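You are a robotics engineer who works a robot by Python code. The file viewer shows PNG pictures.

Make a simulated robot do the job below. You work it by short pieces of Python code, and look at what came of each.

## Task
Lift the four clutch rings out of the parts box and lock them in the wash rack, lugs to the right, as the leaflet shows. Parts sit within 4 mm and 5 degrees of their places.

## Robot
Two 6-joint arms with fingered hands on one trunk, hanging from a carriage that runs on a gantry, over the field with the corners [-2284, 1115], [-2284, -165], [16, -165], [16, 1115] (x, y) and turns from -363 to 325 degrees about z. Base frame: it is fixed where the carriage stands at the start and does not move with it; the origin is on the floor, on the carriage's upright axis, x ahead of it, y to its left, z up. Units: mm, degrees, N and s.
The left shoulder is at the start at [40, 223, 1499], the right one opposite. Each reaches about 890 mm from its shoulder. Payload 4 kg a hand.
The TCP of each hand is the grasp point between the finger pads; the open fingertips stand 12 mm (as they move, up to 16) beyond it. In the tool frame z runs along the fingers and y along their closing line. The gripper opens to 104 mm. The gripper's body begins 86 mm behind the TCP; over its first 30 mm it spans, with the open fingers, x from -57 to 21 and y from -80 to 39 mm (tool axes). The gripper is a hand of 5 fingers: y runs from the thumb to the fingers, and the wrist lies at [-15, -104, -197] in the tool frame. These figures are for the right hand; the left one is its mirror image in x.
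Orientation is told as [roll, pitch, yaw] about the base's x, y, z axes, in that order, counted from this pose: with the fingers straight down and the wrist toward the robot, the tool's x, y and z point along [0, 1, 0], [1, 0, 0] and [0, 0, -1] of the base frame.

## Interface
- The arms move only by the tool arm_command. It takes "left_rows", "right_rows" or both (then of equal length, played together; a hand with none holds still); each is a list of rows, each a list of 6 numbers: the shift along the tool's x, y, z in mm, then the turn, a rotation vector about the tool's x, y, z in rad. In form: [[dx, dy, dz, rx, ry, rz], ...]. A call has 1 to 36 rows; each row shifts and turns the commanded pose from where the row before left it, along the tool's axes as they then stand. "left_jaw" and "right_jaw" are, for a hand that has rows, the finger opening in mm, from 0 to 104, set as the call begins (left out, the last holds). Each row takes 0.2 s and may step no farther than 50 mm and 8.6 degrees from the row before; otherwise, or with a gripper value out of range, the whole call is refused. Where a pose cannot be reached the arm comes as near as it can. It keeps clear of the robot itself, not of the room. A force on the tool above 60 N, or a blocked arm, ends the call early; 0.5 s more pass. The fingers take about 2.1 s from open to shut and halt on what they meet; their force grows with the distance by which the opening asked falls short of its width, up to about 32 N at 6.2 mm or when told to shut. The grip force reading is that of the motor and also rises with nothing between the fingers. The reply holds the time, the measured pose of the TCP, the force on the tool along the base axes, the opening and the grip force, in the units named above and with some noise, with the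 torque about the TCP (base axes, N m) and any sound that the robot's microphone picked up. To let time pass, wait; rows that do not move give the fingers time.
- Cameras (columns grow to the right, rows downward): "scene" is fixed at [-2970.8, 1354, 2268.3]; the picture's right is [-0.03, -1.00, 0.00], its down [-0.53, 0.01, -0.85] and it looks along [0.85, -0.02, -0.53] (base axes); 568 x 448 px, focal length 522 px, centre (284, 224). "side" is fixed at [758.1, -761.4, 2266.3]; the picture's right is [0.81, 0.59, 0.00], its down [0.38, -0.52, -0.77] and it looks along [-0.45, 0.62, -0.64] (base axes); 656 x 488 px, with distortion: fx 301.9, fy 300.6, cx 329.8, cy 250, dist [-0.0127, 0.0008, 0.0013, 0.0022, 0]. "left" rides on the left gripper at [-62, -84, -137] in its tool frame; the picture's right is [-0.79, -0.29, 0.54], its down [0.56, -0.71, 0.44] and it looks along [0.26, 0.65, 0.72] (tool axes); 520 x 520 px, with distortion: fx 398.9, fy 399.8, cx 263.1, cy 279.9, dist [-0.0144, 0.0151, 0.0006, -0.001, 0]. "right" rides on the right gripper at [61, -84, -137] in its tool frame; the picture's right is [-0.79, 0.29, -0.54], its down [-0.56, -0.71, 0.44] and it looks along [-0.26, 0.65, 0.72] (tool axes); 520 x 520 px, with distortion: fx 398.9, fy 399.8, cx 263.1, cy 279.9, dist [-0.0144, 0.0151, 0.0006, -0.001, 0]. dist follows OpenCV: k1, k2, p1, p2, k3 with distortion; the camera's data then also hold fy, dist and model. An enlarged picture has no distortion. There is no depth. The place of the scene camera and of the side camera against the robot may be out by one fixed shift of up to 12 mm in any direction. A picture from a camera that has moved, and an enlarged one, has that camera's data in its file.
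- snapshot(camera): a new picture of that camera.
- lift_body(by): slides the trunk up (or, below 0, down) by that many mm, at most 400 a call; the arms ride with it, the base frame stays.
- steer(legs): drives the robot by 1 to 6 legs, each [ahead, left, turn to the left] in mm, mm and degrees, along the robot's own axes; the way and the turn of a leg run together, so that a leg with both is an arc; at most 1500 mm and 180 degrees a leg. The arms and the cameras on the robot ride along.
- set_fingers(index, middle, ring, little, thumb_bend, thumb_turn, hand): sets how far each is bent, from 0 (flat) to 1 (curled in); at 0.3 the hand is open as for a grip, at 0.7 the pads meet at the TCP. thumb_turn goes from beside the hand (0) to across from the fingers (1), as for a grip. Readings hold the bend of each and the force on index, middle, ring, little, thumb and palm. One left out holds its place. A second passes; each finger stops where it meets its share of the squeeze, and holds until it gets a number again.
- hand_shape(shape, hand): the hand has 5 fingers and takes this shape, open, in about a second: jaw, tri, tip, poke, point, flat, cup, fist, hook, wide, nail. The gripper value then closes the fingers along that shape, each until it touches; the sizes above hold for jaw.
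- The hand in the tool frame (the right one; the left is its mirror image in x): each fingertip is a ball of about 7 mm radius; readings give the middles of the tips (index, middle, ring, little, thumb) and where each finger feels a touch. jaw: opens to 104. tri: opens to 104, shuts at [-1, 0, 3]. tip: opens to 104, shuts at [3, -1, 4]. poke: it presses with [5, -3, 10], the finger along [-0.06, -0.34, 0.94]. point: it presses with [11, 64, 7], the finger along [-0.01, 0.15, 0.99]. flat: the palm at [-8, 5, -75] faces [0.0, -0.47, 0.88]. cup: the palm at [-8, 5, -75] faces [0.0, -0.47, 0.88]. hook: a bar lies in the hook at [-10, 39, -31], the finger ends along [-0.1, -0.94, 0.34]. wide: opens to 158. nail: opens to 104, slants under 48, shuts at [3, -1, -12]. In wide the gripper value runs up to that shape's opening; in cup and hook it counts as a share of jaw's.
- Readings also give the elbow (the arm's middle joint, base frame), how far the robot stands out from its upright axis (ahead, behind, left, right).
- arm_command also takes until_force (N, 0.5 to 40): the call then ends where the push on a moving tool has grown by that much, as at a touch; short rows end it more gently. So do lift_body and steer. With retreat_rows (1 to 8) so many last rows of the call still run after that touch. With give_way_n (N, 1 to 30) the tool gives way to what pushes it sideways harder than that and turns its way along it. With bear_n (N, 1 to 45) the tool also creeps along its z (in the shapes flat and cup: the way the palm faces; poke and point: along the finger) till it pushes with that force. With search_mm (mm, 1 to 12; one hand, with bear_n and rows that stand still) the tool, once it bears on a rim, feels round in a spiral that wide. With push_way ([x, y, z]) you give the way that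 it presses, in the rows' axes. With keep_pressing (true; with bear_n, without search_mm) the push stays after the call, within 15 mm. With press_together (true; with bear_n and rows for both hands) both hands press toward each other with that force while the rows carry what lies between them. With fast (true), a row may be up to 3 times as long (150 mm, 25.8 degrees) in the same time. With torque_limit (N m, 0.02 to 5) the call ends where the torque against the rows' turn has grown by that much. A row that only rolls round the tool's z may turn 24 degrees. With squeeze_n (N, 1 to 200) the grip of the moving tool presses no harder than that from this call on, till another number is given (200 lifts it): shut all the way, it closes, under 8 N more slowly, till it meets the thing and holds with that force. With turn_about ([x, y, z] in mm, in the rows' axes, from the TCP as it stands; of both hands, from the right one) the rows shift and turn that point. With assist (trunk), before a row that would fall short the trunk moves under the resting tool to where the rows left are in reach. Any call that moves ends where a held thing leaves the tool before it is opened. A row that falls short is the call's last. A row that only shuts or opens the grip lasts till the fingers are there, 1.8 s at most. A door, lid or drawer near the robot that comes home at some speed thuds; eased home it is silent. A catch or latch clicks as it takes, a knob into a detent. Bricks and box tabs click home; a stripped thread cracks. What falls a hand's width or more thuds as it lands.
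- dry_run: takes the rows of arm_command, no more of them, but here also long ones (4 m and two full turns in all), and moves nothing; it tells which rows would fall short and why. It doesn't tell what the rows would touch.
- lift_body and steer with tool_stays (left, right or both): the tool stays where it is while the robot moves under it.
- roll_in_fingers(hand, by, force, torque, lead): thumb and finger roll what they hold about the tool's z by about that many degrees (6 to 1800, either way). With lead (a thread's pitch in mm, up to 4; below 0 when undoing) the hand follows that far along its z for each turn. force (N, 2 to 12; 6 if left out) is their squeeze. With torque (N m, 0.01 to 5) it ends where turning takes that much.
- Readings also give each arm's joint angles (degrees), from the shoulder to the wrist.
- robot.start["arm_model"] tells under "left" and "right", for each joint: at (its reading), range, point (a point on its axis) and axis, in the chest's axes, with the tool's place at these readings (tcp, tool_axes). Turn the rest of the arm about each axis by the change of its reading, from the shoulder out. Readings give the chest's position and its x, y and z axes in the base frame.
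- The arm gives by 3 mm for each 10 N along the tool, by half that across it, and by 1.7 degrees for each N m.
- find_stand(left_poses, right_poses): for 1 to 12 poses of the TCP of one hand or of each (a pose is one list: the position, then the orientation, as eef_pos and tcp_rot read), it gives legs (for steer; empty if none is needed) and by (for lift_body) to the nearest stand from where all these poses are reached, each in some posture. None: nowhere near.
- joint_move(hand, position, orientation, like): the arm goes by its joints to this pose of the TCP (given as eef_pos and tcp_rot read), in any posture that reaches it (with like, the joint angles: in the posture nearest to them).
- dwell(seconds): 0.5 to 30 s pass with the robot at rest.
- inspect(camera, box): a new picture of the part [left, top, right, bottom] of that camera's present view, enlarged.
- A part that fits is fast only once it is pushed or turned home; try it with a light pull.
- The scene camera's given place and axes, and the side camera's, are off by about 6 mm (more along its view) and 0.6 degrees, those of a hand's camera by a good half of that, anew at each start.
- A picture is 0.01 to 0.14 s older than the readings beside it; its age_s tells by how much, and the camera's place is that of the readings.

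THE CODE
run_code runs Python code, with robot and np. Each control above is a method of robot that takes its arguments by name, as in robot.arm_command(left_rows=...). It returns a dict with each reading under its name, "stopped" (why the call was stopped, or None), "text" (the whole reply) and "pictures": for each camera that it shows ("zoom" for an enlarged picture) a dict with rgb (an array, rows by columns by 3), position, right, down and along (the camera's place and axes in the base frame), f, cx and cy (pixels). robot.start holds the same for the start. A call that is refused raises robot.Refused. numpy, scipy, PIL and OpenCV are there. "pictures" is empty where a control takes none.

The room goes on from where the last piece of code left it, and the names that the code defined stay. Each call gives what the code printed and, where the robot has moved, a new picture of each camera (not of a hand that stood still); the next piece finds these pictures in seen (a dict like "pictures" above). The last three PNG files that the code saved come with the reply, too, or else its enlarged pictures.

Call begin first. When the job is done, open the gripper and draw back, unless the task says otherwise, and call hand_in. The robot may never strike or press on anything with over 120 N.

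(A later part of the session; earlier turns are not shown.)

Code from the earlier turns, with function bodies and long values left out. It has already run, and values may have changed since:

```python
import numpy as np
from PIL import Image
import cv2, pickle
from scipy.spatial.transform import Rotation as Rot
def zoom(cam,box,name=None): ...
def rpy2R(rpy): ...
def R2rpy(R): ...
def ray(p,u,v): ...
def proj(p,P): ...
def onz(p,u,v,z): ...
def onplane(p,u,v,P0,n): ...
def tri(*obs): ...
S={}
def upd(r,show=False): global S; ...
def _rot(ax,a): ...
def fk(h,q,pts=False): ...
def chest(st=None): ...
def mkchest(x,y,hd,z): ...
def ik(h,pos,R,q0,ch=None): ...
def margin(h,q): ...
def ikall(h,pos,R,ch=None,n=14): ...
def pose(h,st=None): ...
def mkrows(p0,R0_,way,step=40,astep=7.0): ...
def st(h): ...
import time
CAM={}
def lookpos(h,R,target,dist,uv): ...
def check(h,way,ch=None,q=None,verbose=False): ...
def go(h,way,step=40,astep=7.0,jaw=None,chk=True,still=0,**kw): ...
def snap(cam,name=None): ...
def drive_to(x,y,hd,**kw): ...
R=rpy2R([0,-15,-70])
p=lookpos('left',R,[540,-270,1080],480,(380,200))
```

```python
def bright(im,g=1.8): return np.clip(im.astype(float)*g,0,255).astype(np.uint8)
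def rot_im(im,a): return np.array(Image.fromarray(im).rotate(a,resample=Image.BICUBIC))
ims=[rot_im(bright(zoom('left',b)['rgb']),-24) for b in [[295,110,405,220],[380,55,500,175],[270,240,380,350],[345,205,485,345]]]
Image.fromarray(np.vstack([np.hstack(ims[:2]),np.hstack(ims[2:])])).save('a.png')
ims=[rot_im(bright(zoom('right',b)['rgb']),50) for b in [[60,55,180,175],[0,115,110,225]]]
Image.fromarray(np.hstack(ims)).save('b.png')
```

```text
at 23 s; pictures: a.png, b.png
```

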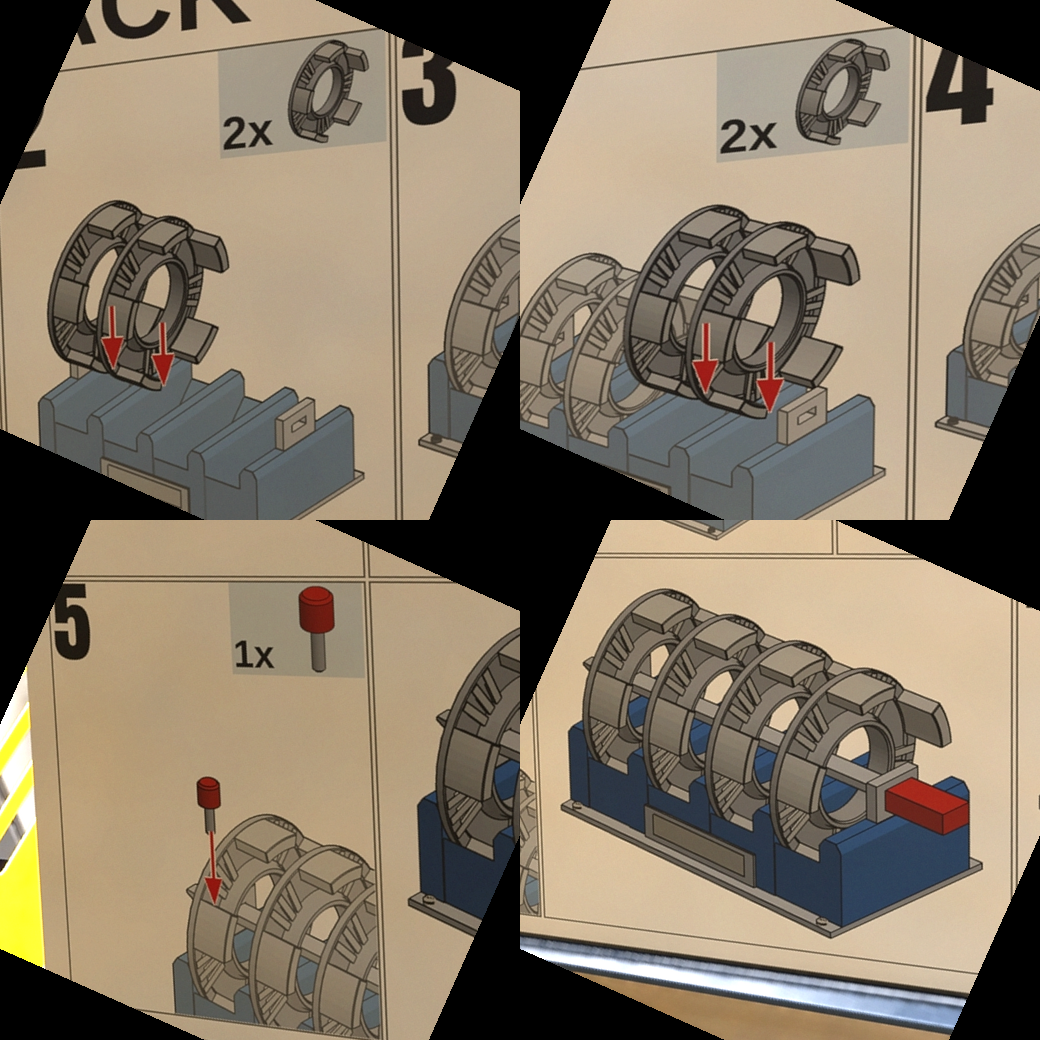

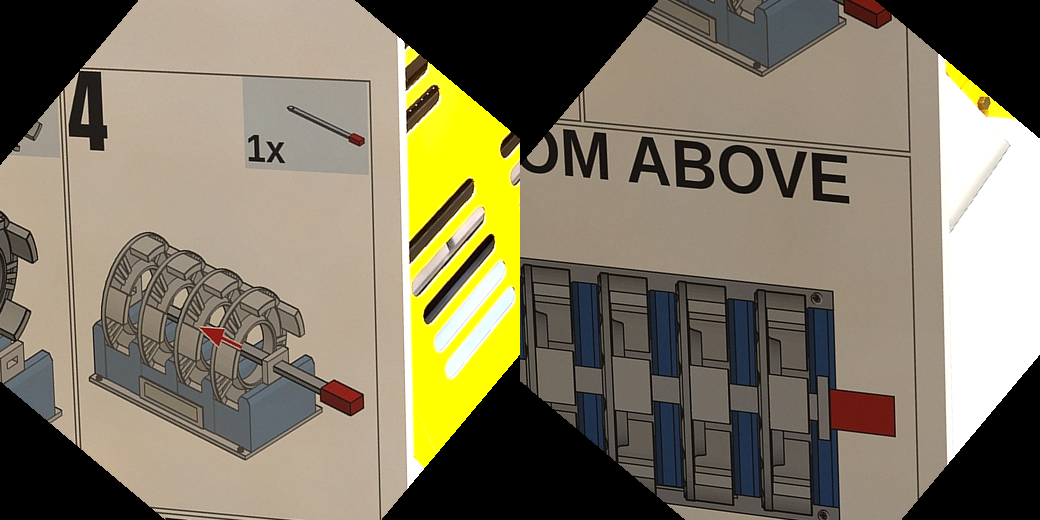

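```python
R=rpy2R([0,-15,-75]); p=lookpos('left',R,[430,-225,1030],340,(390,200)); print(p,check('left',[(p,R)]))
go('left',(p,R)); st('left')
pl=snap('left')
# rectify the leaflet plane
def rectify(p,O,ex,ey,w,h,s=3):
    xs,ys=np.meshgrid(np.arange(int(w*s))/s,np.arange(int(h*s))/s)
    P=np.array(O)+xs.reshape(-1,1)*np.array(ex)+ys.reshape(-1,1)*np.array(ey)
    Pc=P-p['position']; x=Pc@p['right']/(Pc@p['along']); y=Pc@p['down']/(Pc@p['along'])
    if 'dist' in p:
        k1,k2,p1,p2,k3=p['dist']; r2=x*x+y*y; g=1+k1*r2+k2*r2*r2
        x,y=x*g+2*p1*x*y+p2*(r2+2*x*x),y*g+p1*(r2+2*y*y)+2*p2*x*y
    u=(x*p['f']+p['cx']).reshape(xs.shape).astype(np.float32); v=(y*p.get('fy',p['f'])+p['cy']).reshape(xs.shape).astype(np.float32)
    return cv2.remap(p['rgb'],u,v,cv2.INTER_CUBIC)
```

```text
[ 480.73  -41.83 1109.17] (np.float64(0.0), np.float64(14.3), array([ 27.36,  -8.68,   0.  ,  63.47,   5.89, -40.43, -17.37]))
left t 24.7 pos [482.2, -41.6, 1108.1] rpy [0.2, -15.3, -75.0] F [-0.6, 0.4, 0.5] M [-0.02, -0.01, 0.0] gap 103.7 ff [0.1, 0.1, 0.1, 0.0, 0.0, 0.0] q [27.4, -8.7, 0.0, 63.5, 5.8, -40.2, -17.4]
at 25 s; pictures: scene, left, side
```

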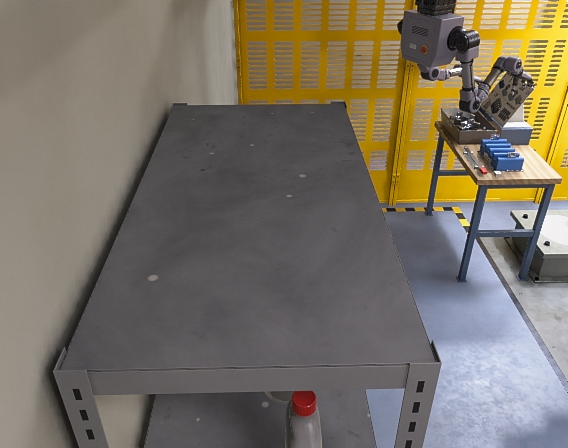

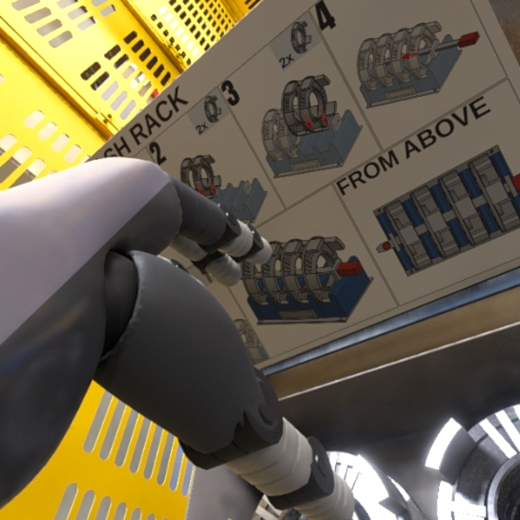

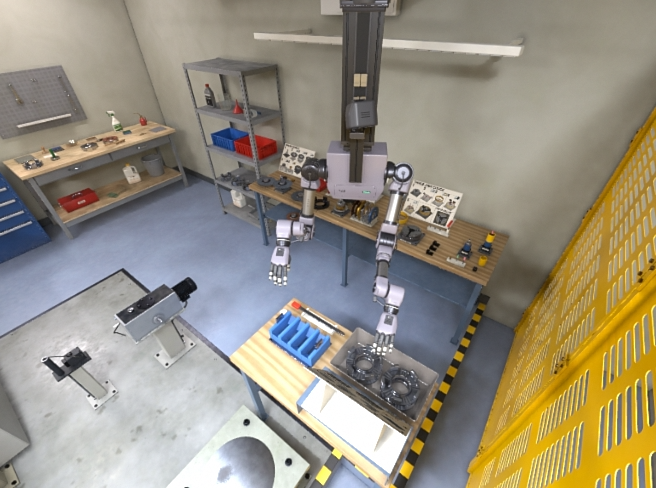

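```python
z=zoom('left',[355,125,520,290])
n=np.array([0,0.82,0.57]); ey=np.array([0,0.57,-0.82]); P0=np.array([430,-225,1030.])
Cc=onplane(z,270,260,P0,n); print(Cc)
im=rectify(z,Cc+np.array([85,0,0])-ey*60,[-1,0,0],ey,170,120,6); Image.fromarray(bright(im,2)).save('a.png')
z=zoom('left',[240,215,380,355]); Cc=onplane(z,260,260,P0,n)
im=rectify(z,Cc+np.array([75,0,0])-ey*65,[-1,0,0],ey,150,120,6); Image.fromarray(bright(im,2)).save('b.png')
```

```text
[ 401.78 -212.05 1011.38]
at 25 s; pictures: a.png, b.png
```

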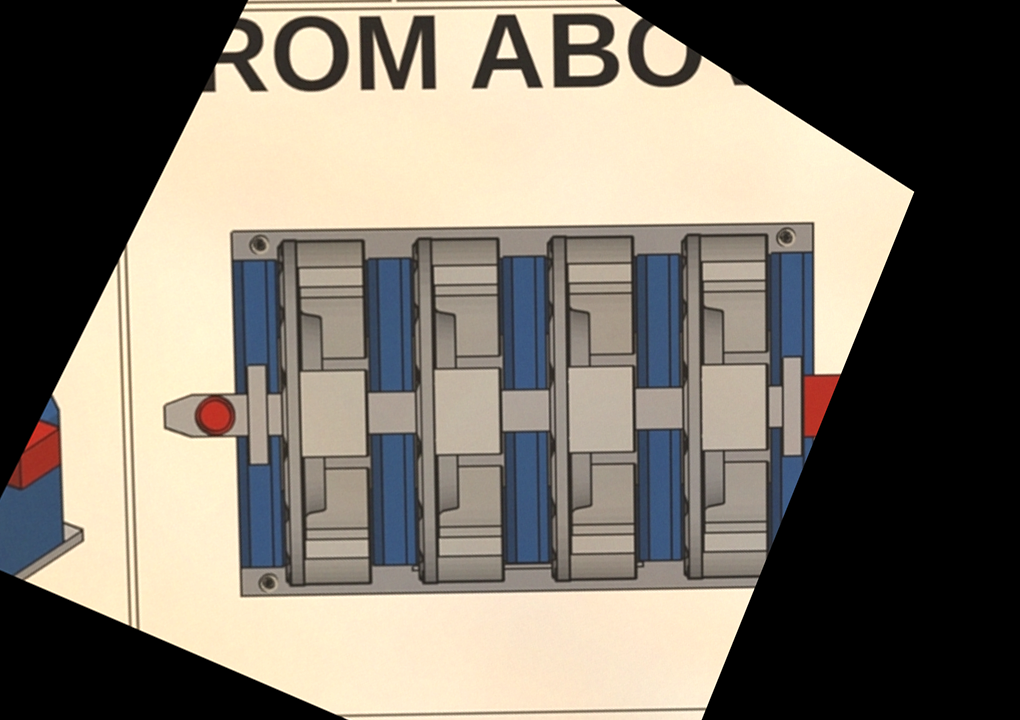

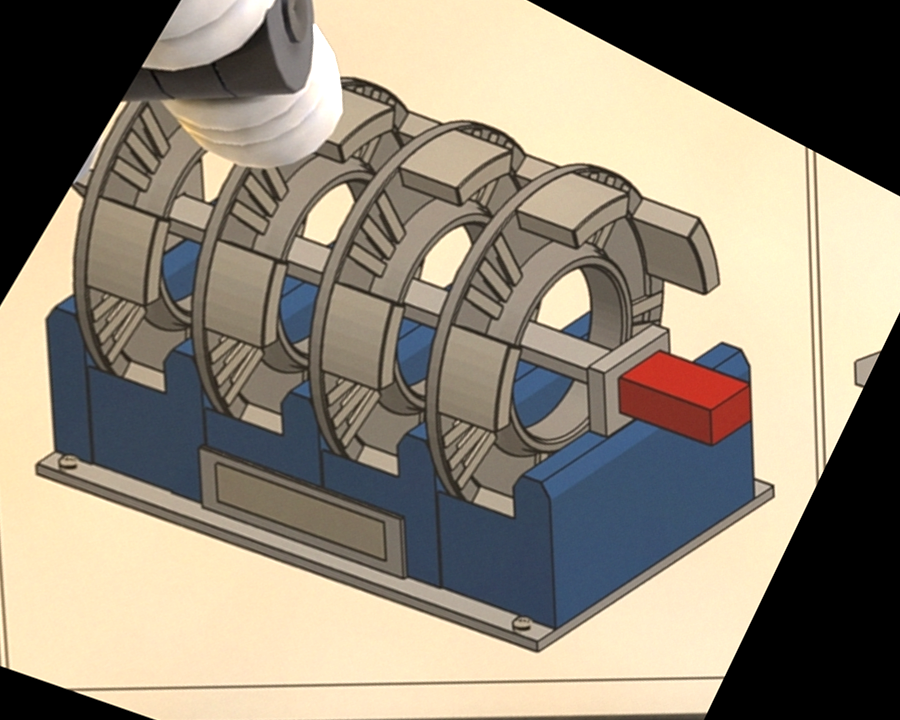

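```python
V={}
R=rpy2R([0,10,-70]); p=lookpos('left',R,[440,-20,890],360,(400,340)); print(p,check('left',[(p,R)]))
go('left',(p,R)); st('left')
V['r1a']=snap('left'); V['r1az']=zoom('left',[270,210,520,460],'a.png')
R=rpy2R([0,10,-60]); p=lookpos('left',R,[630,-20,890],360,(400,340)); print(p,check('left',[(p,R)]))
go('left',(p,R)); st('left')
V['r2a']=snap('left'); V['r2az']=zoom('left',[270,210,520,460],'b.png')
```

```text
[ 465.82   22.49 1088.58] (np.float64(0.0), np.float64(13.4), array([ 30.29,  -9.61,   0.  ,  61.59,  -5.57, -65.34,  -6.02]))
left t 25.8 pos [466.2, 22.4, 1089.3] rpy [0.0, 10.0, -70.0] F [0.0, -0.3, -0.2] M [0.02, 0.03, 0.01] gap 103.7 ff [0.1, 0.0, 0.0, 0.1, 0.0, 0.0] q [30.3, -9.7, 0.0, 61.8, -5.7, -65.6, -6.0]
[ 648.05   26.33 1088.58] (np.float64(13.8), np.float64(9.9), array([ 57.68,   5.09,   0.  ,  11.86,   6.01, -40.42,  -7.  ]))
Traceback (most recent call last):
  File "code17", line 7, in <module>
    go('left',(p,R)); st('left')
    ~~^^^^^^^^^^^^^^
  File "code11", line 24, in go
    if w>2: raise Exception(f'unreachable {w} {m} {q}')
            ^^^^^^^^^^^^^^^^^^^^^^^^^^^^^^^^^^^^^^^^^^^
Exception: unreachable 13.8 9.9 [ 57.68   5.09   0.    11.86   6.01 -40.42  -7.  ]
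at 26 s; pictures: scene, left, side, a.png
```

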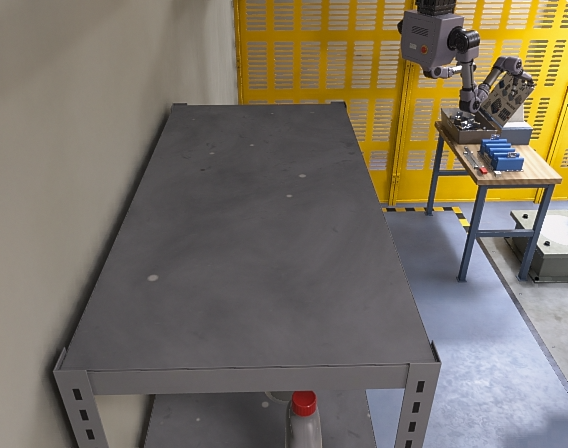

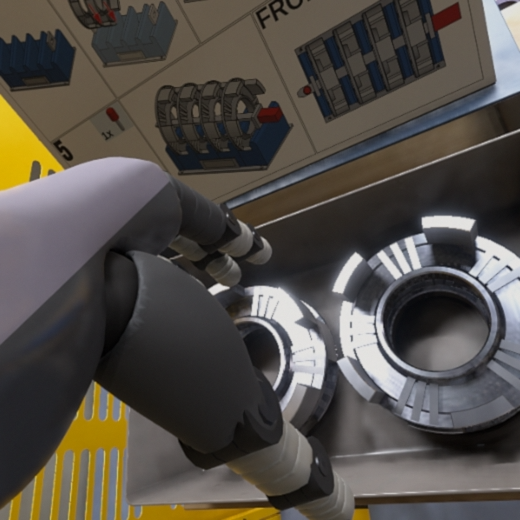

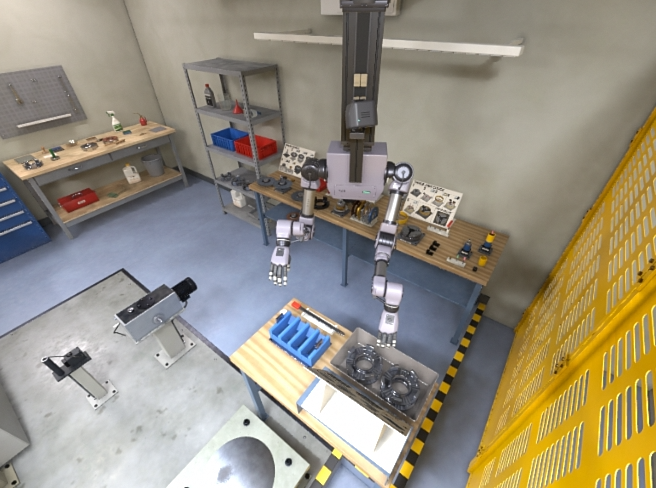

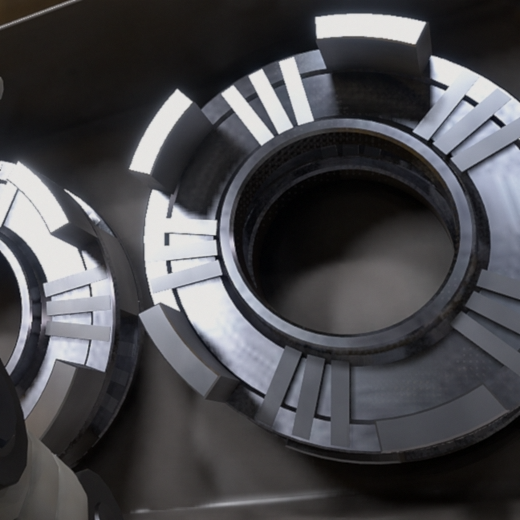

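```python
p,R=pose('left'); go('left',(p+[0,20,120],R))
upd(robot.lift_body(by=-130)); st('left'); st('right')
def view(h,rpy,target,dist,uv,key,half=130,name=None):
    R=rpy2R(rpy); p=lookpos(h,R,target,dist,uv); print(p)
    go(h,(p,R)); robot.dwell(seconds=0.5)
    V[key]=snap(h); u,v=proj(V[key],target)[0]
    u=float(np.clip(u,half,520-half)); v=float(np.clip(v,half,520-half))
    V[key+'z']=zoom(h,[u-half,v-half,u+half,v+half],name)
view('left',[0,5,-60],[620,-20,890],380,(390,340),'r2a',name='a.png')
view('left',[0,5,-70],[420,-20,890],380,(390,340),'r1b',name='b.png')
view('left',[0,-15,-60],[420,-20,890],380,(390,220),'r1c',name='c.png')
```

```text
left t 29.2 pos [465.8, 42.4, 1080.3] rpy [0.0, 10.0, -70.0] F [0.6, -0.6, 0.8] M [-0.02, 0.02, -0.04] gap 103.7 ff [0.0, 0.1, 0.0, 0.0, 0.0, 0.1] q [30.5, -11.0, 0.0, 84.1, -6.5, -88.0, -8.1]
right t 29.2 pos [4.9, -96.8, 1150.3] rpy [0.1, -10.1, -58.8] F [-1.1, -0.2, -0.7] M [-0.01, -0.01, -0.03] gap 103.7 ff [0.1, 0.0, 0.0, 0.1, 0.1, 0.0] q [5.7, 6.7, 0.0, 128.2, 6.0, -86.6, 3.3]
[ 616.68   46.12 1101.89]
[ 428.21   45.69 1101.89]
[ 403.91  189.   1003.92]
at 34 s; pictures: scene, right, left, side, a.png, b.png, c.png
```

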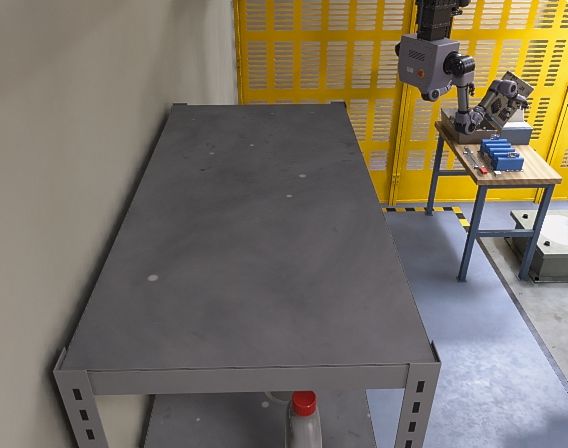

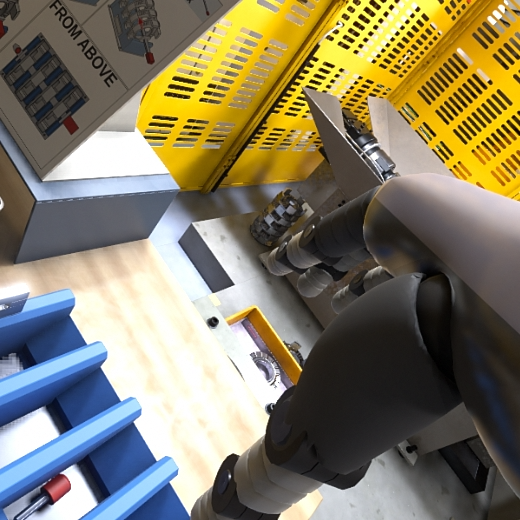

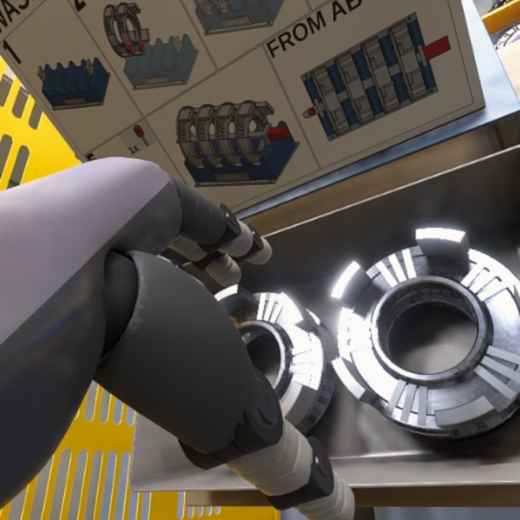

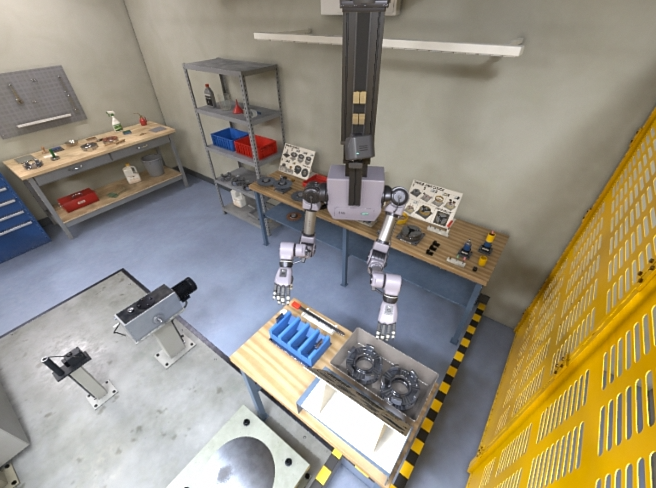

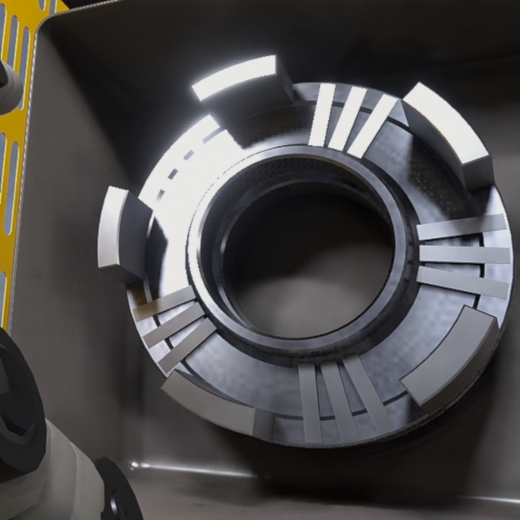

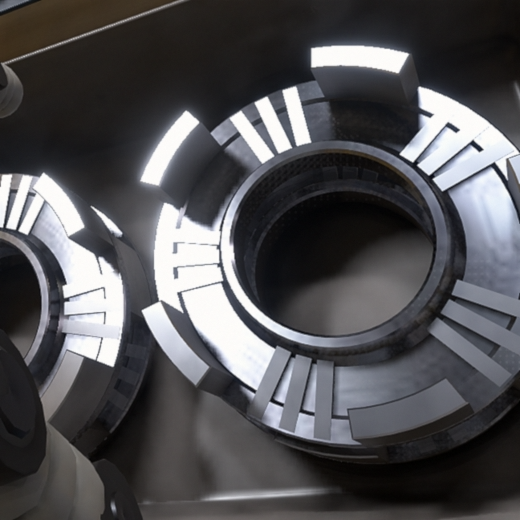

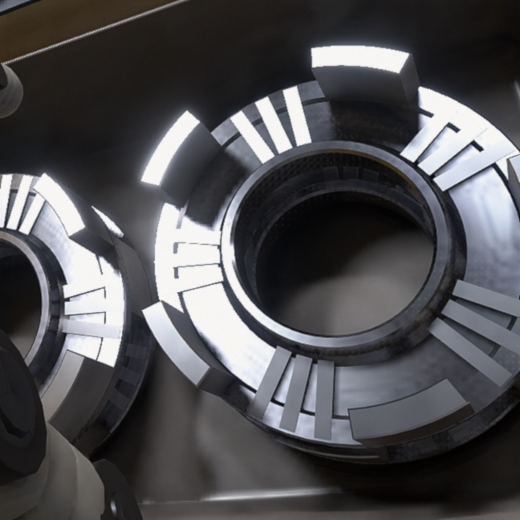

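```python
print(S['text']); print(V['r1b']['position'],V['r1c']['position'])
```

```text
clock: 33.2
left_eef_pos: [446.6, 43.5, 1102.4]
left_tcp_rot: [0.0, 4.9, -68.7]
left_contact_force: [-0.3, -0.2, 0.4]
left_moment: [-0.01, 0.01, 0.01]
left_finger_gap: 103.7
left_grip_force: 0.0
left_shape: jaw
left_bend: [0.3, 0.3, 0.3, 0.3, 0.3, 0.98]
left_finger forces: [0.1, 0.0, 0.0, 0.0, 0.1, 0.0]
left_fingertips: [[-11.5, 58.6, 2.8], [9.5, 59.7, 4.4], [31.4, 59.1, -0.4], [55.4, 54.9, -17.4], [0.2, -58.9, 2.2]]
left_joint angles: [26.9, -14.6, 0.0, 92.4, -10.1, -87.5, -8.3]
left_elbow: [237.1, 347.4, 1185.7]
left hand out of reach, approached as far as the arm can: row 1 (row 1: the arm would meet the robot's body; short by 36.0 mm and 4.0 degrees)
right_eef_pos: [3.5, -96.4, 1149.7]
right_tcp_rot: [0.1, -10.1, -58.8]
right_contact_force: [0.4, -0.6, -0.4]
right_moment: [0.04, 0.0, 0.0]
right_finger_gap: 103.7
right_grip_force: 0.2
right_shape: jaw
right_bend: [0.3, 0.3, 0.3, 0.3, 0.3, 0.98]
right_finger forces: [0.1, 0.1, 0.0, 0.1, 0.1, 0.0]
right_fingertips: [[9.9, 57.7, 3.0], [-10.4, 58.6, 4.0], [-30.9, 58.9, -0.2], [-55.2, 55.3, -18.6], [-0.2, -59.3, 1.9]]
right_joint angles: [5.6, 6.7, 0.0, 128.1, 6.0, -86.5, 3.3]
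right_elbow: [-166.8, 249.2, 1131.0]
left joints allow a turn about the tool's z of: [90.0, 0.0]
trunk travel left (down, up): [-642.0, 158.0]
robot x, y, heading: [5.7, 471.3, -59.9]
stands out: [669.0, 94.0, 291.0, 350.0]
chest position: [9.2, 471.2, 1468.8]
chest axes: [[0.5003, -0.8658, 0.0], [0.8658, 0.5003, 0.0], [0.0, 0.0, 1.0]]
[ 362.7   90.3 1245.5] [ 362.8   90.3 1245.5]
at 34 s; pictures: none, as the robot has not moved
```

```python
def upd(r,show=False):
    global S
    S=r
    if r.get('stopped'): print('STOPPED',r['stopped'])
    if show: print(r['text'])
    else:
        for l in r['text'].split('\n'):
            k=l.split(':')[0]
            if k not in r and 'joints allow' not in l and l.strip(): print('  >>',l)
    return r
view('left',[0,-15,-60],[620,-20,890],390,(390,220),'r2c',name='a.png')
view('left',[0,0,-95],[620,-20,890],400,(400,300),'r2d',name='b.png')
```

```text
[ 600.51  196.33 1009.81]
[ 686.43   84.49 1103.19]
at 38 s; pictures: scene, left, side, a.png, b.png
```

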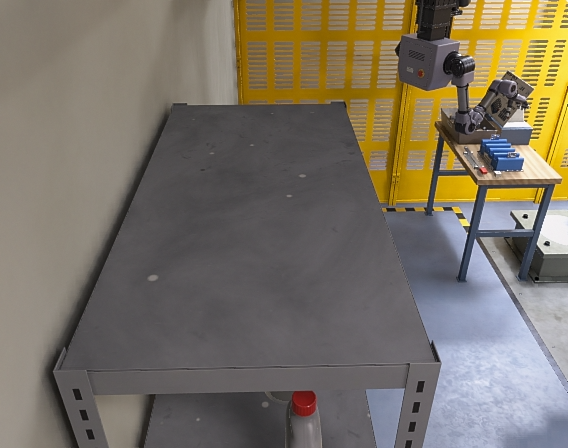

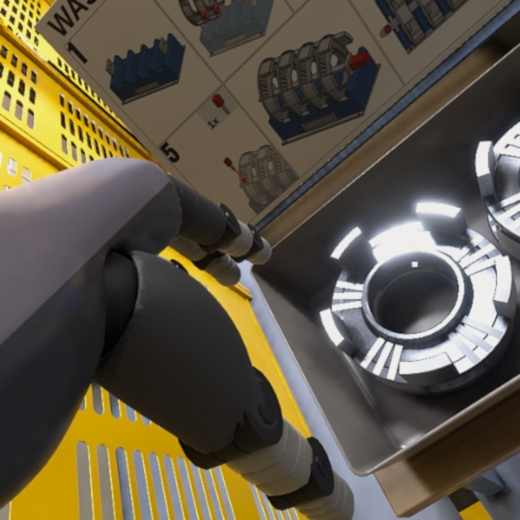

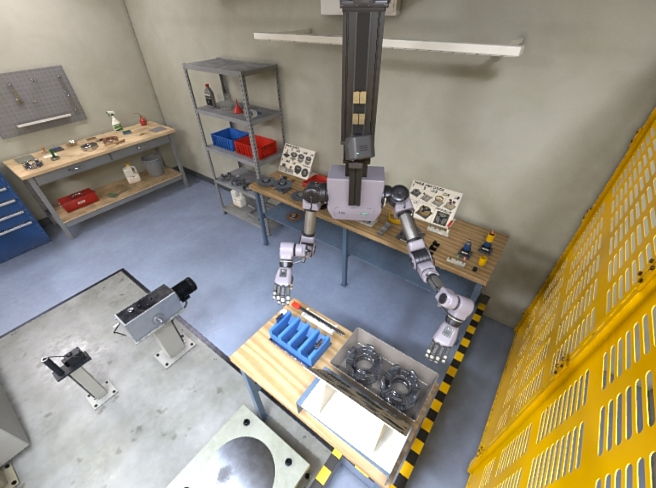

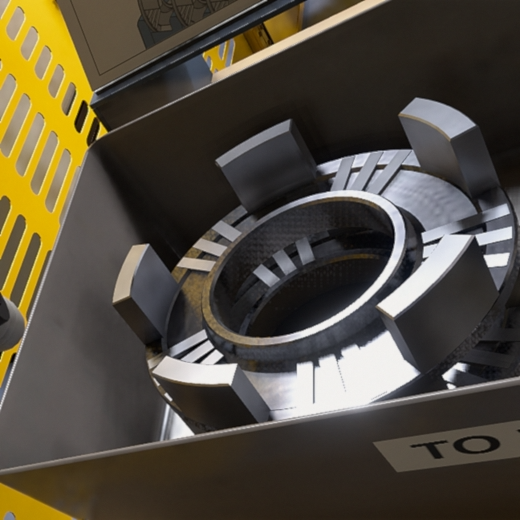

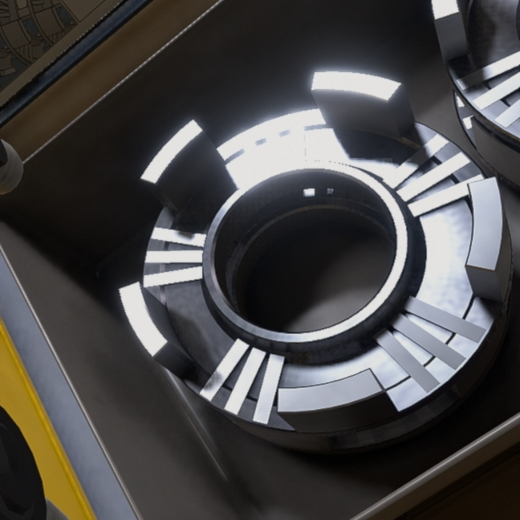

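```python
A=[(192,87),(275,56),(276,73),(200,101),(419,82),(403,99),(489,155),(463,164),(466,306),(497,317),(401,381),(418,406),(175,371),(161,388),(255,409),(252,436),(109,186),(128,190),(98,267),(118,264)]
B=[(215,161),(290,119),(288,129),(222,168),(416,98),(399,115),(477,125),(448,140),(447,236),(475,236),(377,307),(393,318),(165,357),(152,372),(237,364),(231,383),(132,246),(147,243),(112,303),(130,297)]
D=[(141,178),(194,120),(201,130),(154,182),(314,73),(312,87),(400,85),(386,99),(469,184),(495,178),(467,264),(494,270),(279,389),(277,413),(369,368),(384,390),(120,290),(139,282),(152,357),(167,342)]
outer=np.array([1,1,0,0,1,0,1,0,0,1,0,1,0,1,0,1,1,0,1,0],bool)
X=[]
for a,b,d in zip(A,B,D):
    x,e=tri((V['r2az'],*a),(V['r2cz'],*b),(V['r2dz'],*d)); X.append(x); print(x,e)
X=np.array(X); c=X.mean(0); print(c)
r=np.linalg.norm((X-c)[:,:2],axis=1); print(r[outer].mean(),r[~outer].mean())
print(np.degrees(np.arctan2(X[:,1]-c[1],X[:,0]-c[0])))
```

```text
[ 649.6 -107.5  896.5] [2.0, 1.0, 2.1]
[ 608.  -116.6  897.1] [2.2, 0.6, 2.3]
[ 608.3 -107.7  897.1] [1.7, 0.7, 1.9]
[645.3 -99.8 895.6] [1.9, 0.8, 1.9]
[547.9 -92.9 895.6] [2.1, 0.5, 2.2]
[554.7 -85.5 895.9] [2.2, 1.6, 2.6]
[525.8 -56.4 895. ] [2.0, 0.1, 2.1]
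[535.7 -53.3 895.8] [1.7, 1.4, 2.1]
[540.    4.4 893.8] [2.2, 0.4, 2.3]
[530.7   8.5 893.2] [1.9, 0.4, 2.1]
[565.   33.4 894.6] [2.1, 1.0, 2.3]
[559.5  42.1 895.4] [2.0, 0.6, 2.0]
[656.4  32.4 895.3] [2.0, 1.3, 2.1]
[662.8  39.9 894.7] [2.0, 0.6, 2.2]
[621.2  46.3 894.3] [1.8, 0.5, 1.8]
[622.3  57.1 895.3] [1.9, 0.4, 1.9]
[692.7 -58.  896.1] [2.4, 1.0, 2.6]
[681.9 -54.5 897. ] [2.4, 1.1, 2.6]
[696.7 -16.3 895.4] [2.2, 0.9, 2.4]
[686.6 -18.  894.5] [1.8, 1.0, 2.0]
[609.56 -30.12 895.41]
87.7110500512308 77.62581383288145
[ -62.64  -91.03  -90.93  -62.84 -134.48 -134.73 -162.58 -162.58  153.6   153.91  125.05  124.73   53.16   52.75   81.34   81.69  -18.54  -18.62
    9.01    8.94]
at 38 s; pictures: none, as the robot has not moved
```

```python
go('left',([560,100,1200],rpy2R([0,-5,-60])))
p,R=pose('right'); go('right',(p+[0,0,30],R))
drive_to(-120,470,-80)
st('left'); st('right')
view('right',[0,10,-90],[45,-80,860],420,(130,330),'k1',half=160,name='a.png')
```

```text
base [-120.0, 469.1, -80.1] [-121.2, 467.4, 1470.8]
left t 43.2 pos [270.5, -66.9, 1199.9] rpy [0.3, -5.4, -79.9] F [0.4, 0.2, -0.2] M [0.01, -0.01, 0.0] gap 103.7 ff [0.0, 0.1, 0.0, 0.0, 0.0, 0.0] q [29.3, 4.1, 0.0, 106.5, 3.9, -93.5, 1.1]
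right t 43.2 pos [-318.7, -64.2, 1179.9] rpy [0.2, -10.1, -78.8] F [-0.5, 0.4, 0.5] M [0.01, 0.0, 0.02] gap 103.7 ff [0.0, 0.1, 0.0, 0.0, 0.0, 0.1] q [9.2, 7.4, 0.0, 130.7, 6.8, -92.5, 4.1]
[   9.    -25.63 1112.77]
Traceback (most recent call last):
  File "code22", line 6, in <module>
    view('right',[0,10,-90],[45,-80,860],420,(130,330),'k1',half=160,name='a.png')
    ~~~~^^^^^^^^^^^^^^^^^^^^^^^^^^^^^^^^^^^^^^^^^^^^^^^^^^^^^^^^^^^^^^^^^^^^^^^^^^
  File "code18", line 6, in view
    go(h,(p,R)); robot.dwell(seconds=0.5)
    ~~^^^^^^^^^
  File "code11", line 24, in go
    if w>2: raise Exception(f'unreachable {w} {m} {q}')
            ^^^^^^^^^^^^^^^^^^^^^^^^^^^^^^^^^^^^^^^^^^^
Exception: unreachable 125.5 0.0 [ 32.13 -23.     0.    81.34  -3.54 -98.91  16.29]
at 43 s; pictures: scene, right, left, side
```

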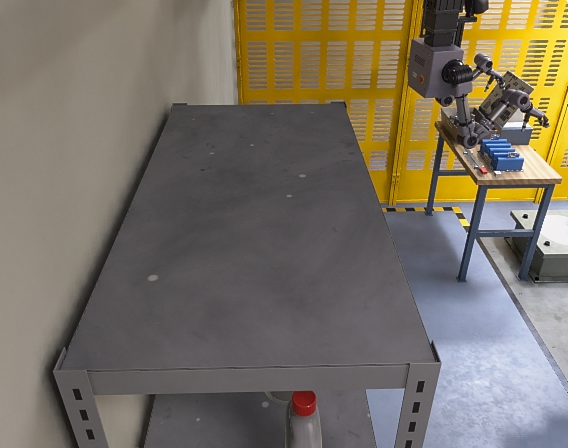

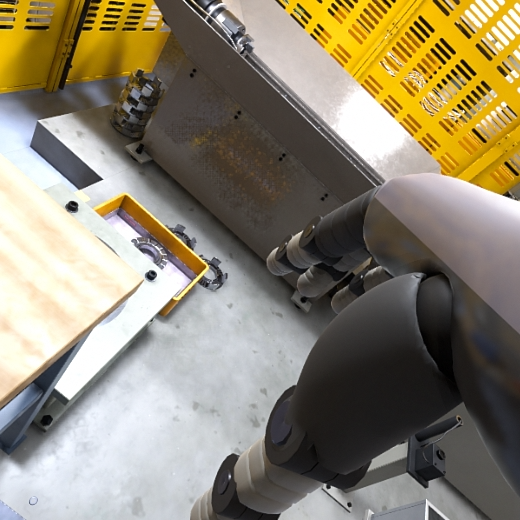

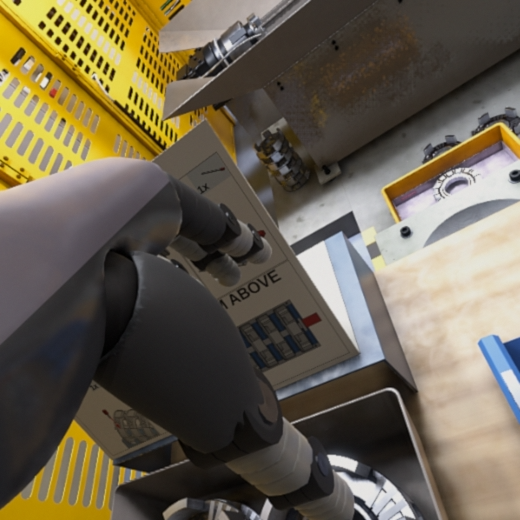

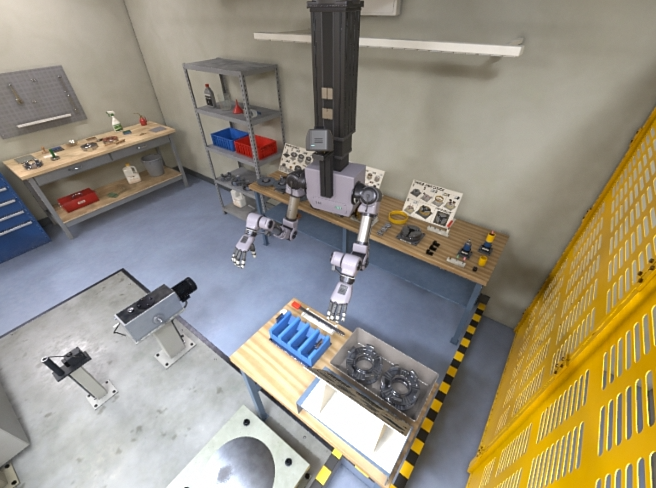

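```python
drive_to(-200,470,-85)
view('left',[0,10,-90],[45,-80,860],430,(380,330),'k1',half=150,name='a.png')
view('left',[0,-15,-90],[45,-80,860],430,(380,200),'k2',half=150,name='b.png')
view('left',[0,0,-120],[45,-80,860],430,(380,270),'k3',half=150,name='c.png')
```

```text
base [-197.5, 472.2, -84.9] [-199.6, 470.6, 1470.2]
[  68.15  -13.75 1120.28]
[142.53 161.86 984.76]
[ 172.64   25.85 1080.42]
at 51 s; pictures: scene, right, left, side, a.png, b.png, c.png
```

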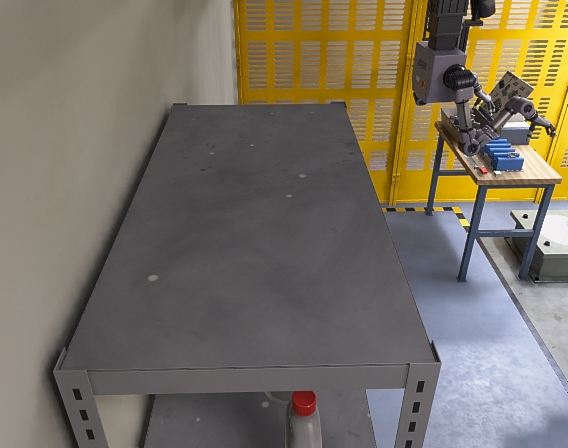

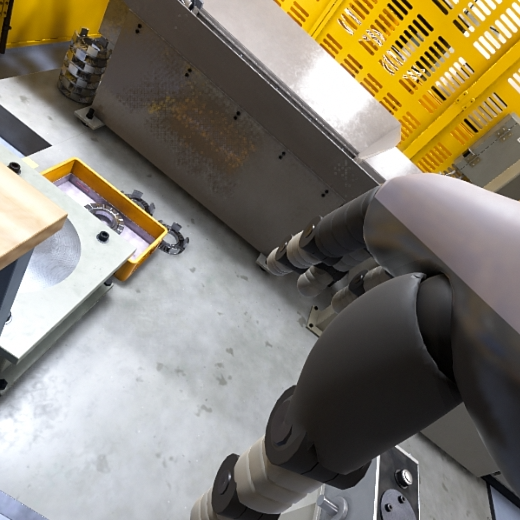

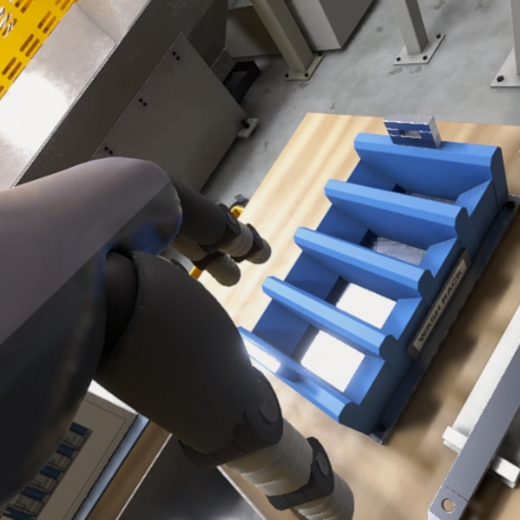

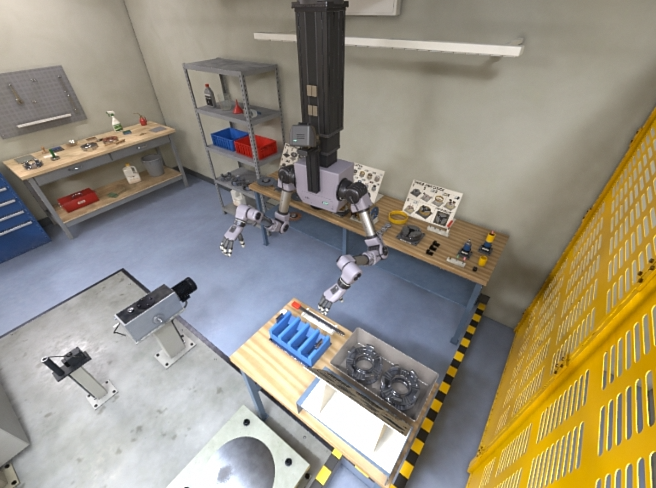

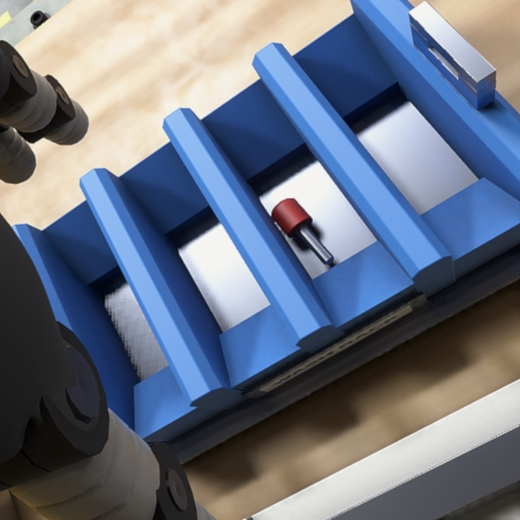

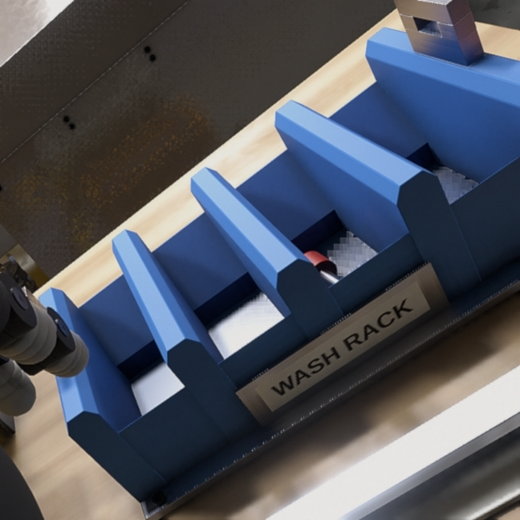

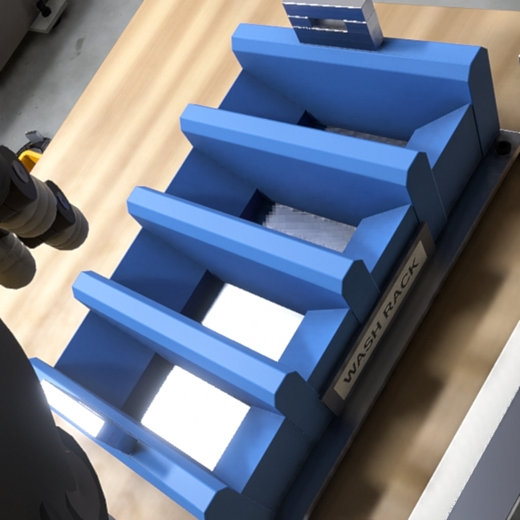

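```python
def hires(cam,box,k=2.5):
    # stitched undistorted pinhole picture of the box, enlarged k times
    W={'left':(520,520),'right':(520,520),'side':(656,488),'scene':(568,448)}[cam]
    l,t,r,b=box; tw,th=W[0]/k,W[1]/k
    nx=max(1,int(np.ceil((r-l)/(tw*0.9)))); ny=max(1,int(np.ceil((b-t)/(th*0.9))))
    tiles=[]
    for x in (np.linspace(l,r-tw,nx) if nx>1 else [(l+r-tw)/2]):
        for y in (np.linspace(t,b-th,ny) if ny>1 else [(t+b-th)/2]):
            x=float(np.clip(x,0,W[0]-tw)); y=float(np.clip(y,0,W[1]-th))
            tiles.append(zoom(cam,[x,y,x+tw,y+th]))
    base=robot.start['pictures'][cam]
    f=base['f']*k; cx=(base['cx']-l)*k; cy=(base['cy']-t)*k; w,h=int((r-l)*k),int((b-t)*k)
    us,vs=np.meshgrid(np.arange(w),np.arange(h)); x=(us-cx)/f; y=(vs-cy)/f
    out=np.zeros((h,w,3),np.uint8); best=np.full((h,w),-1.)
    for p in tiles:
        u=(x*p['f']+p['cx']).astype(np.float32); v=(y*p.get('fy',p['f'])+p['cy']).astype(np.float32)
        H_,W_=p['rgb'].shape[:2]; m=np.minimum(np.minimum(u,W_-1-u),np.minimum(v,H_-1-v))
        im=cv2.remap(p['rgb'],u,v,cv2.INTER_CUBIC); s=m>best; out[s]=im[s]; best[s]=m[s]
    o={k_:np.mean([p[k_] for p in tiles],0) for k_ in ['position','right','down','along']}
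    o.update(rgb=out,f=f,cx=cx,cy=cy,cam=cam); return o
def save(p,name,g=1.0): Image.fromarray(bright(p['rgb'] if isinstance(p,dict) else p,g)).save(name)
FREE={'left':[200,0,520,520],'right':[0,0,320,520]}
H={}
t0=time.time(); H['k3']=hires('left',FREE['left']); print(time.time()-t0)
def hview(h,rpy,target,dist,uv,key,k=2.5):
    R=rpy2R(rpy); p=lookpos(h,R,target,dist,uv); print(key,p)
    go(h,(p,R)); upd(robot.dwell(seconds=0.5)); H[key]=hires(h,FREE[h],k)
hview('left',[0,10,-90],[25,-50,860],450,(390,330),'k1')
hview('left',[0,-10,-80],[25,-80,860],450,(390,220),'k2')
save(H['k1'],'a.png'); save(H['k2'],'b.png'); save(H['k3'],'c.png'); print(S['clock'])
```

```text
3.5421526432037354
k1 [  54.98   17.14 1141.56]
k2 [  79.08  164.01 1035.96]
53.3
at 53 s; pictures: scene, left, side, a.png, b.png, c.png
```

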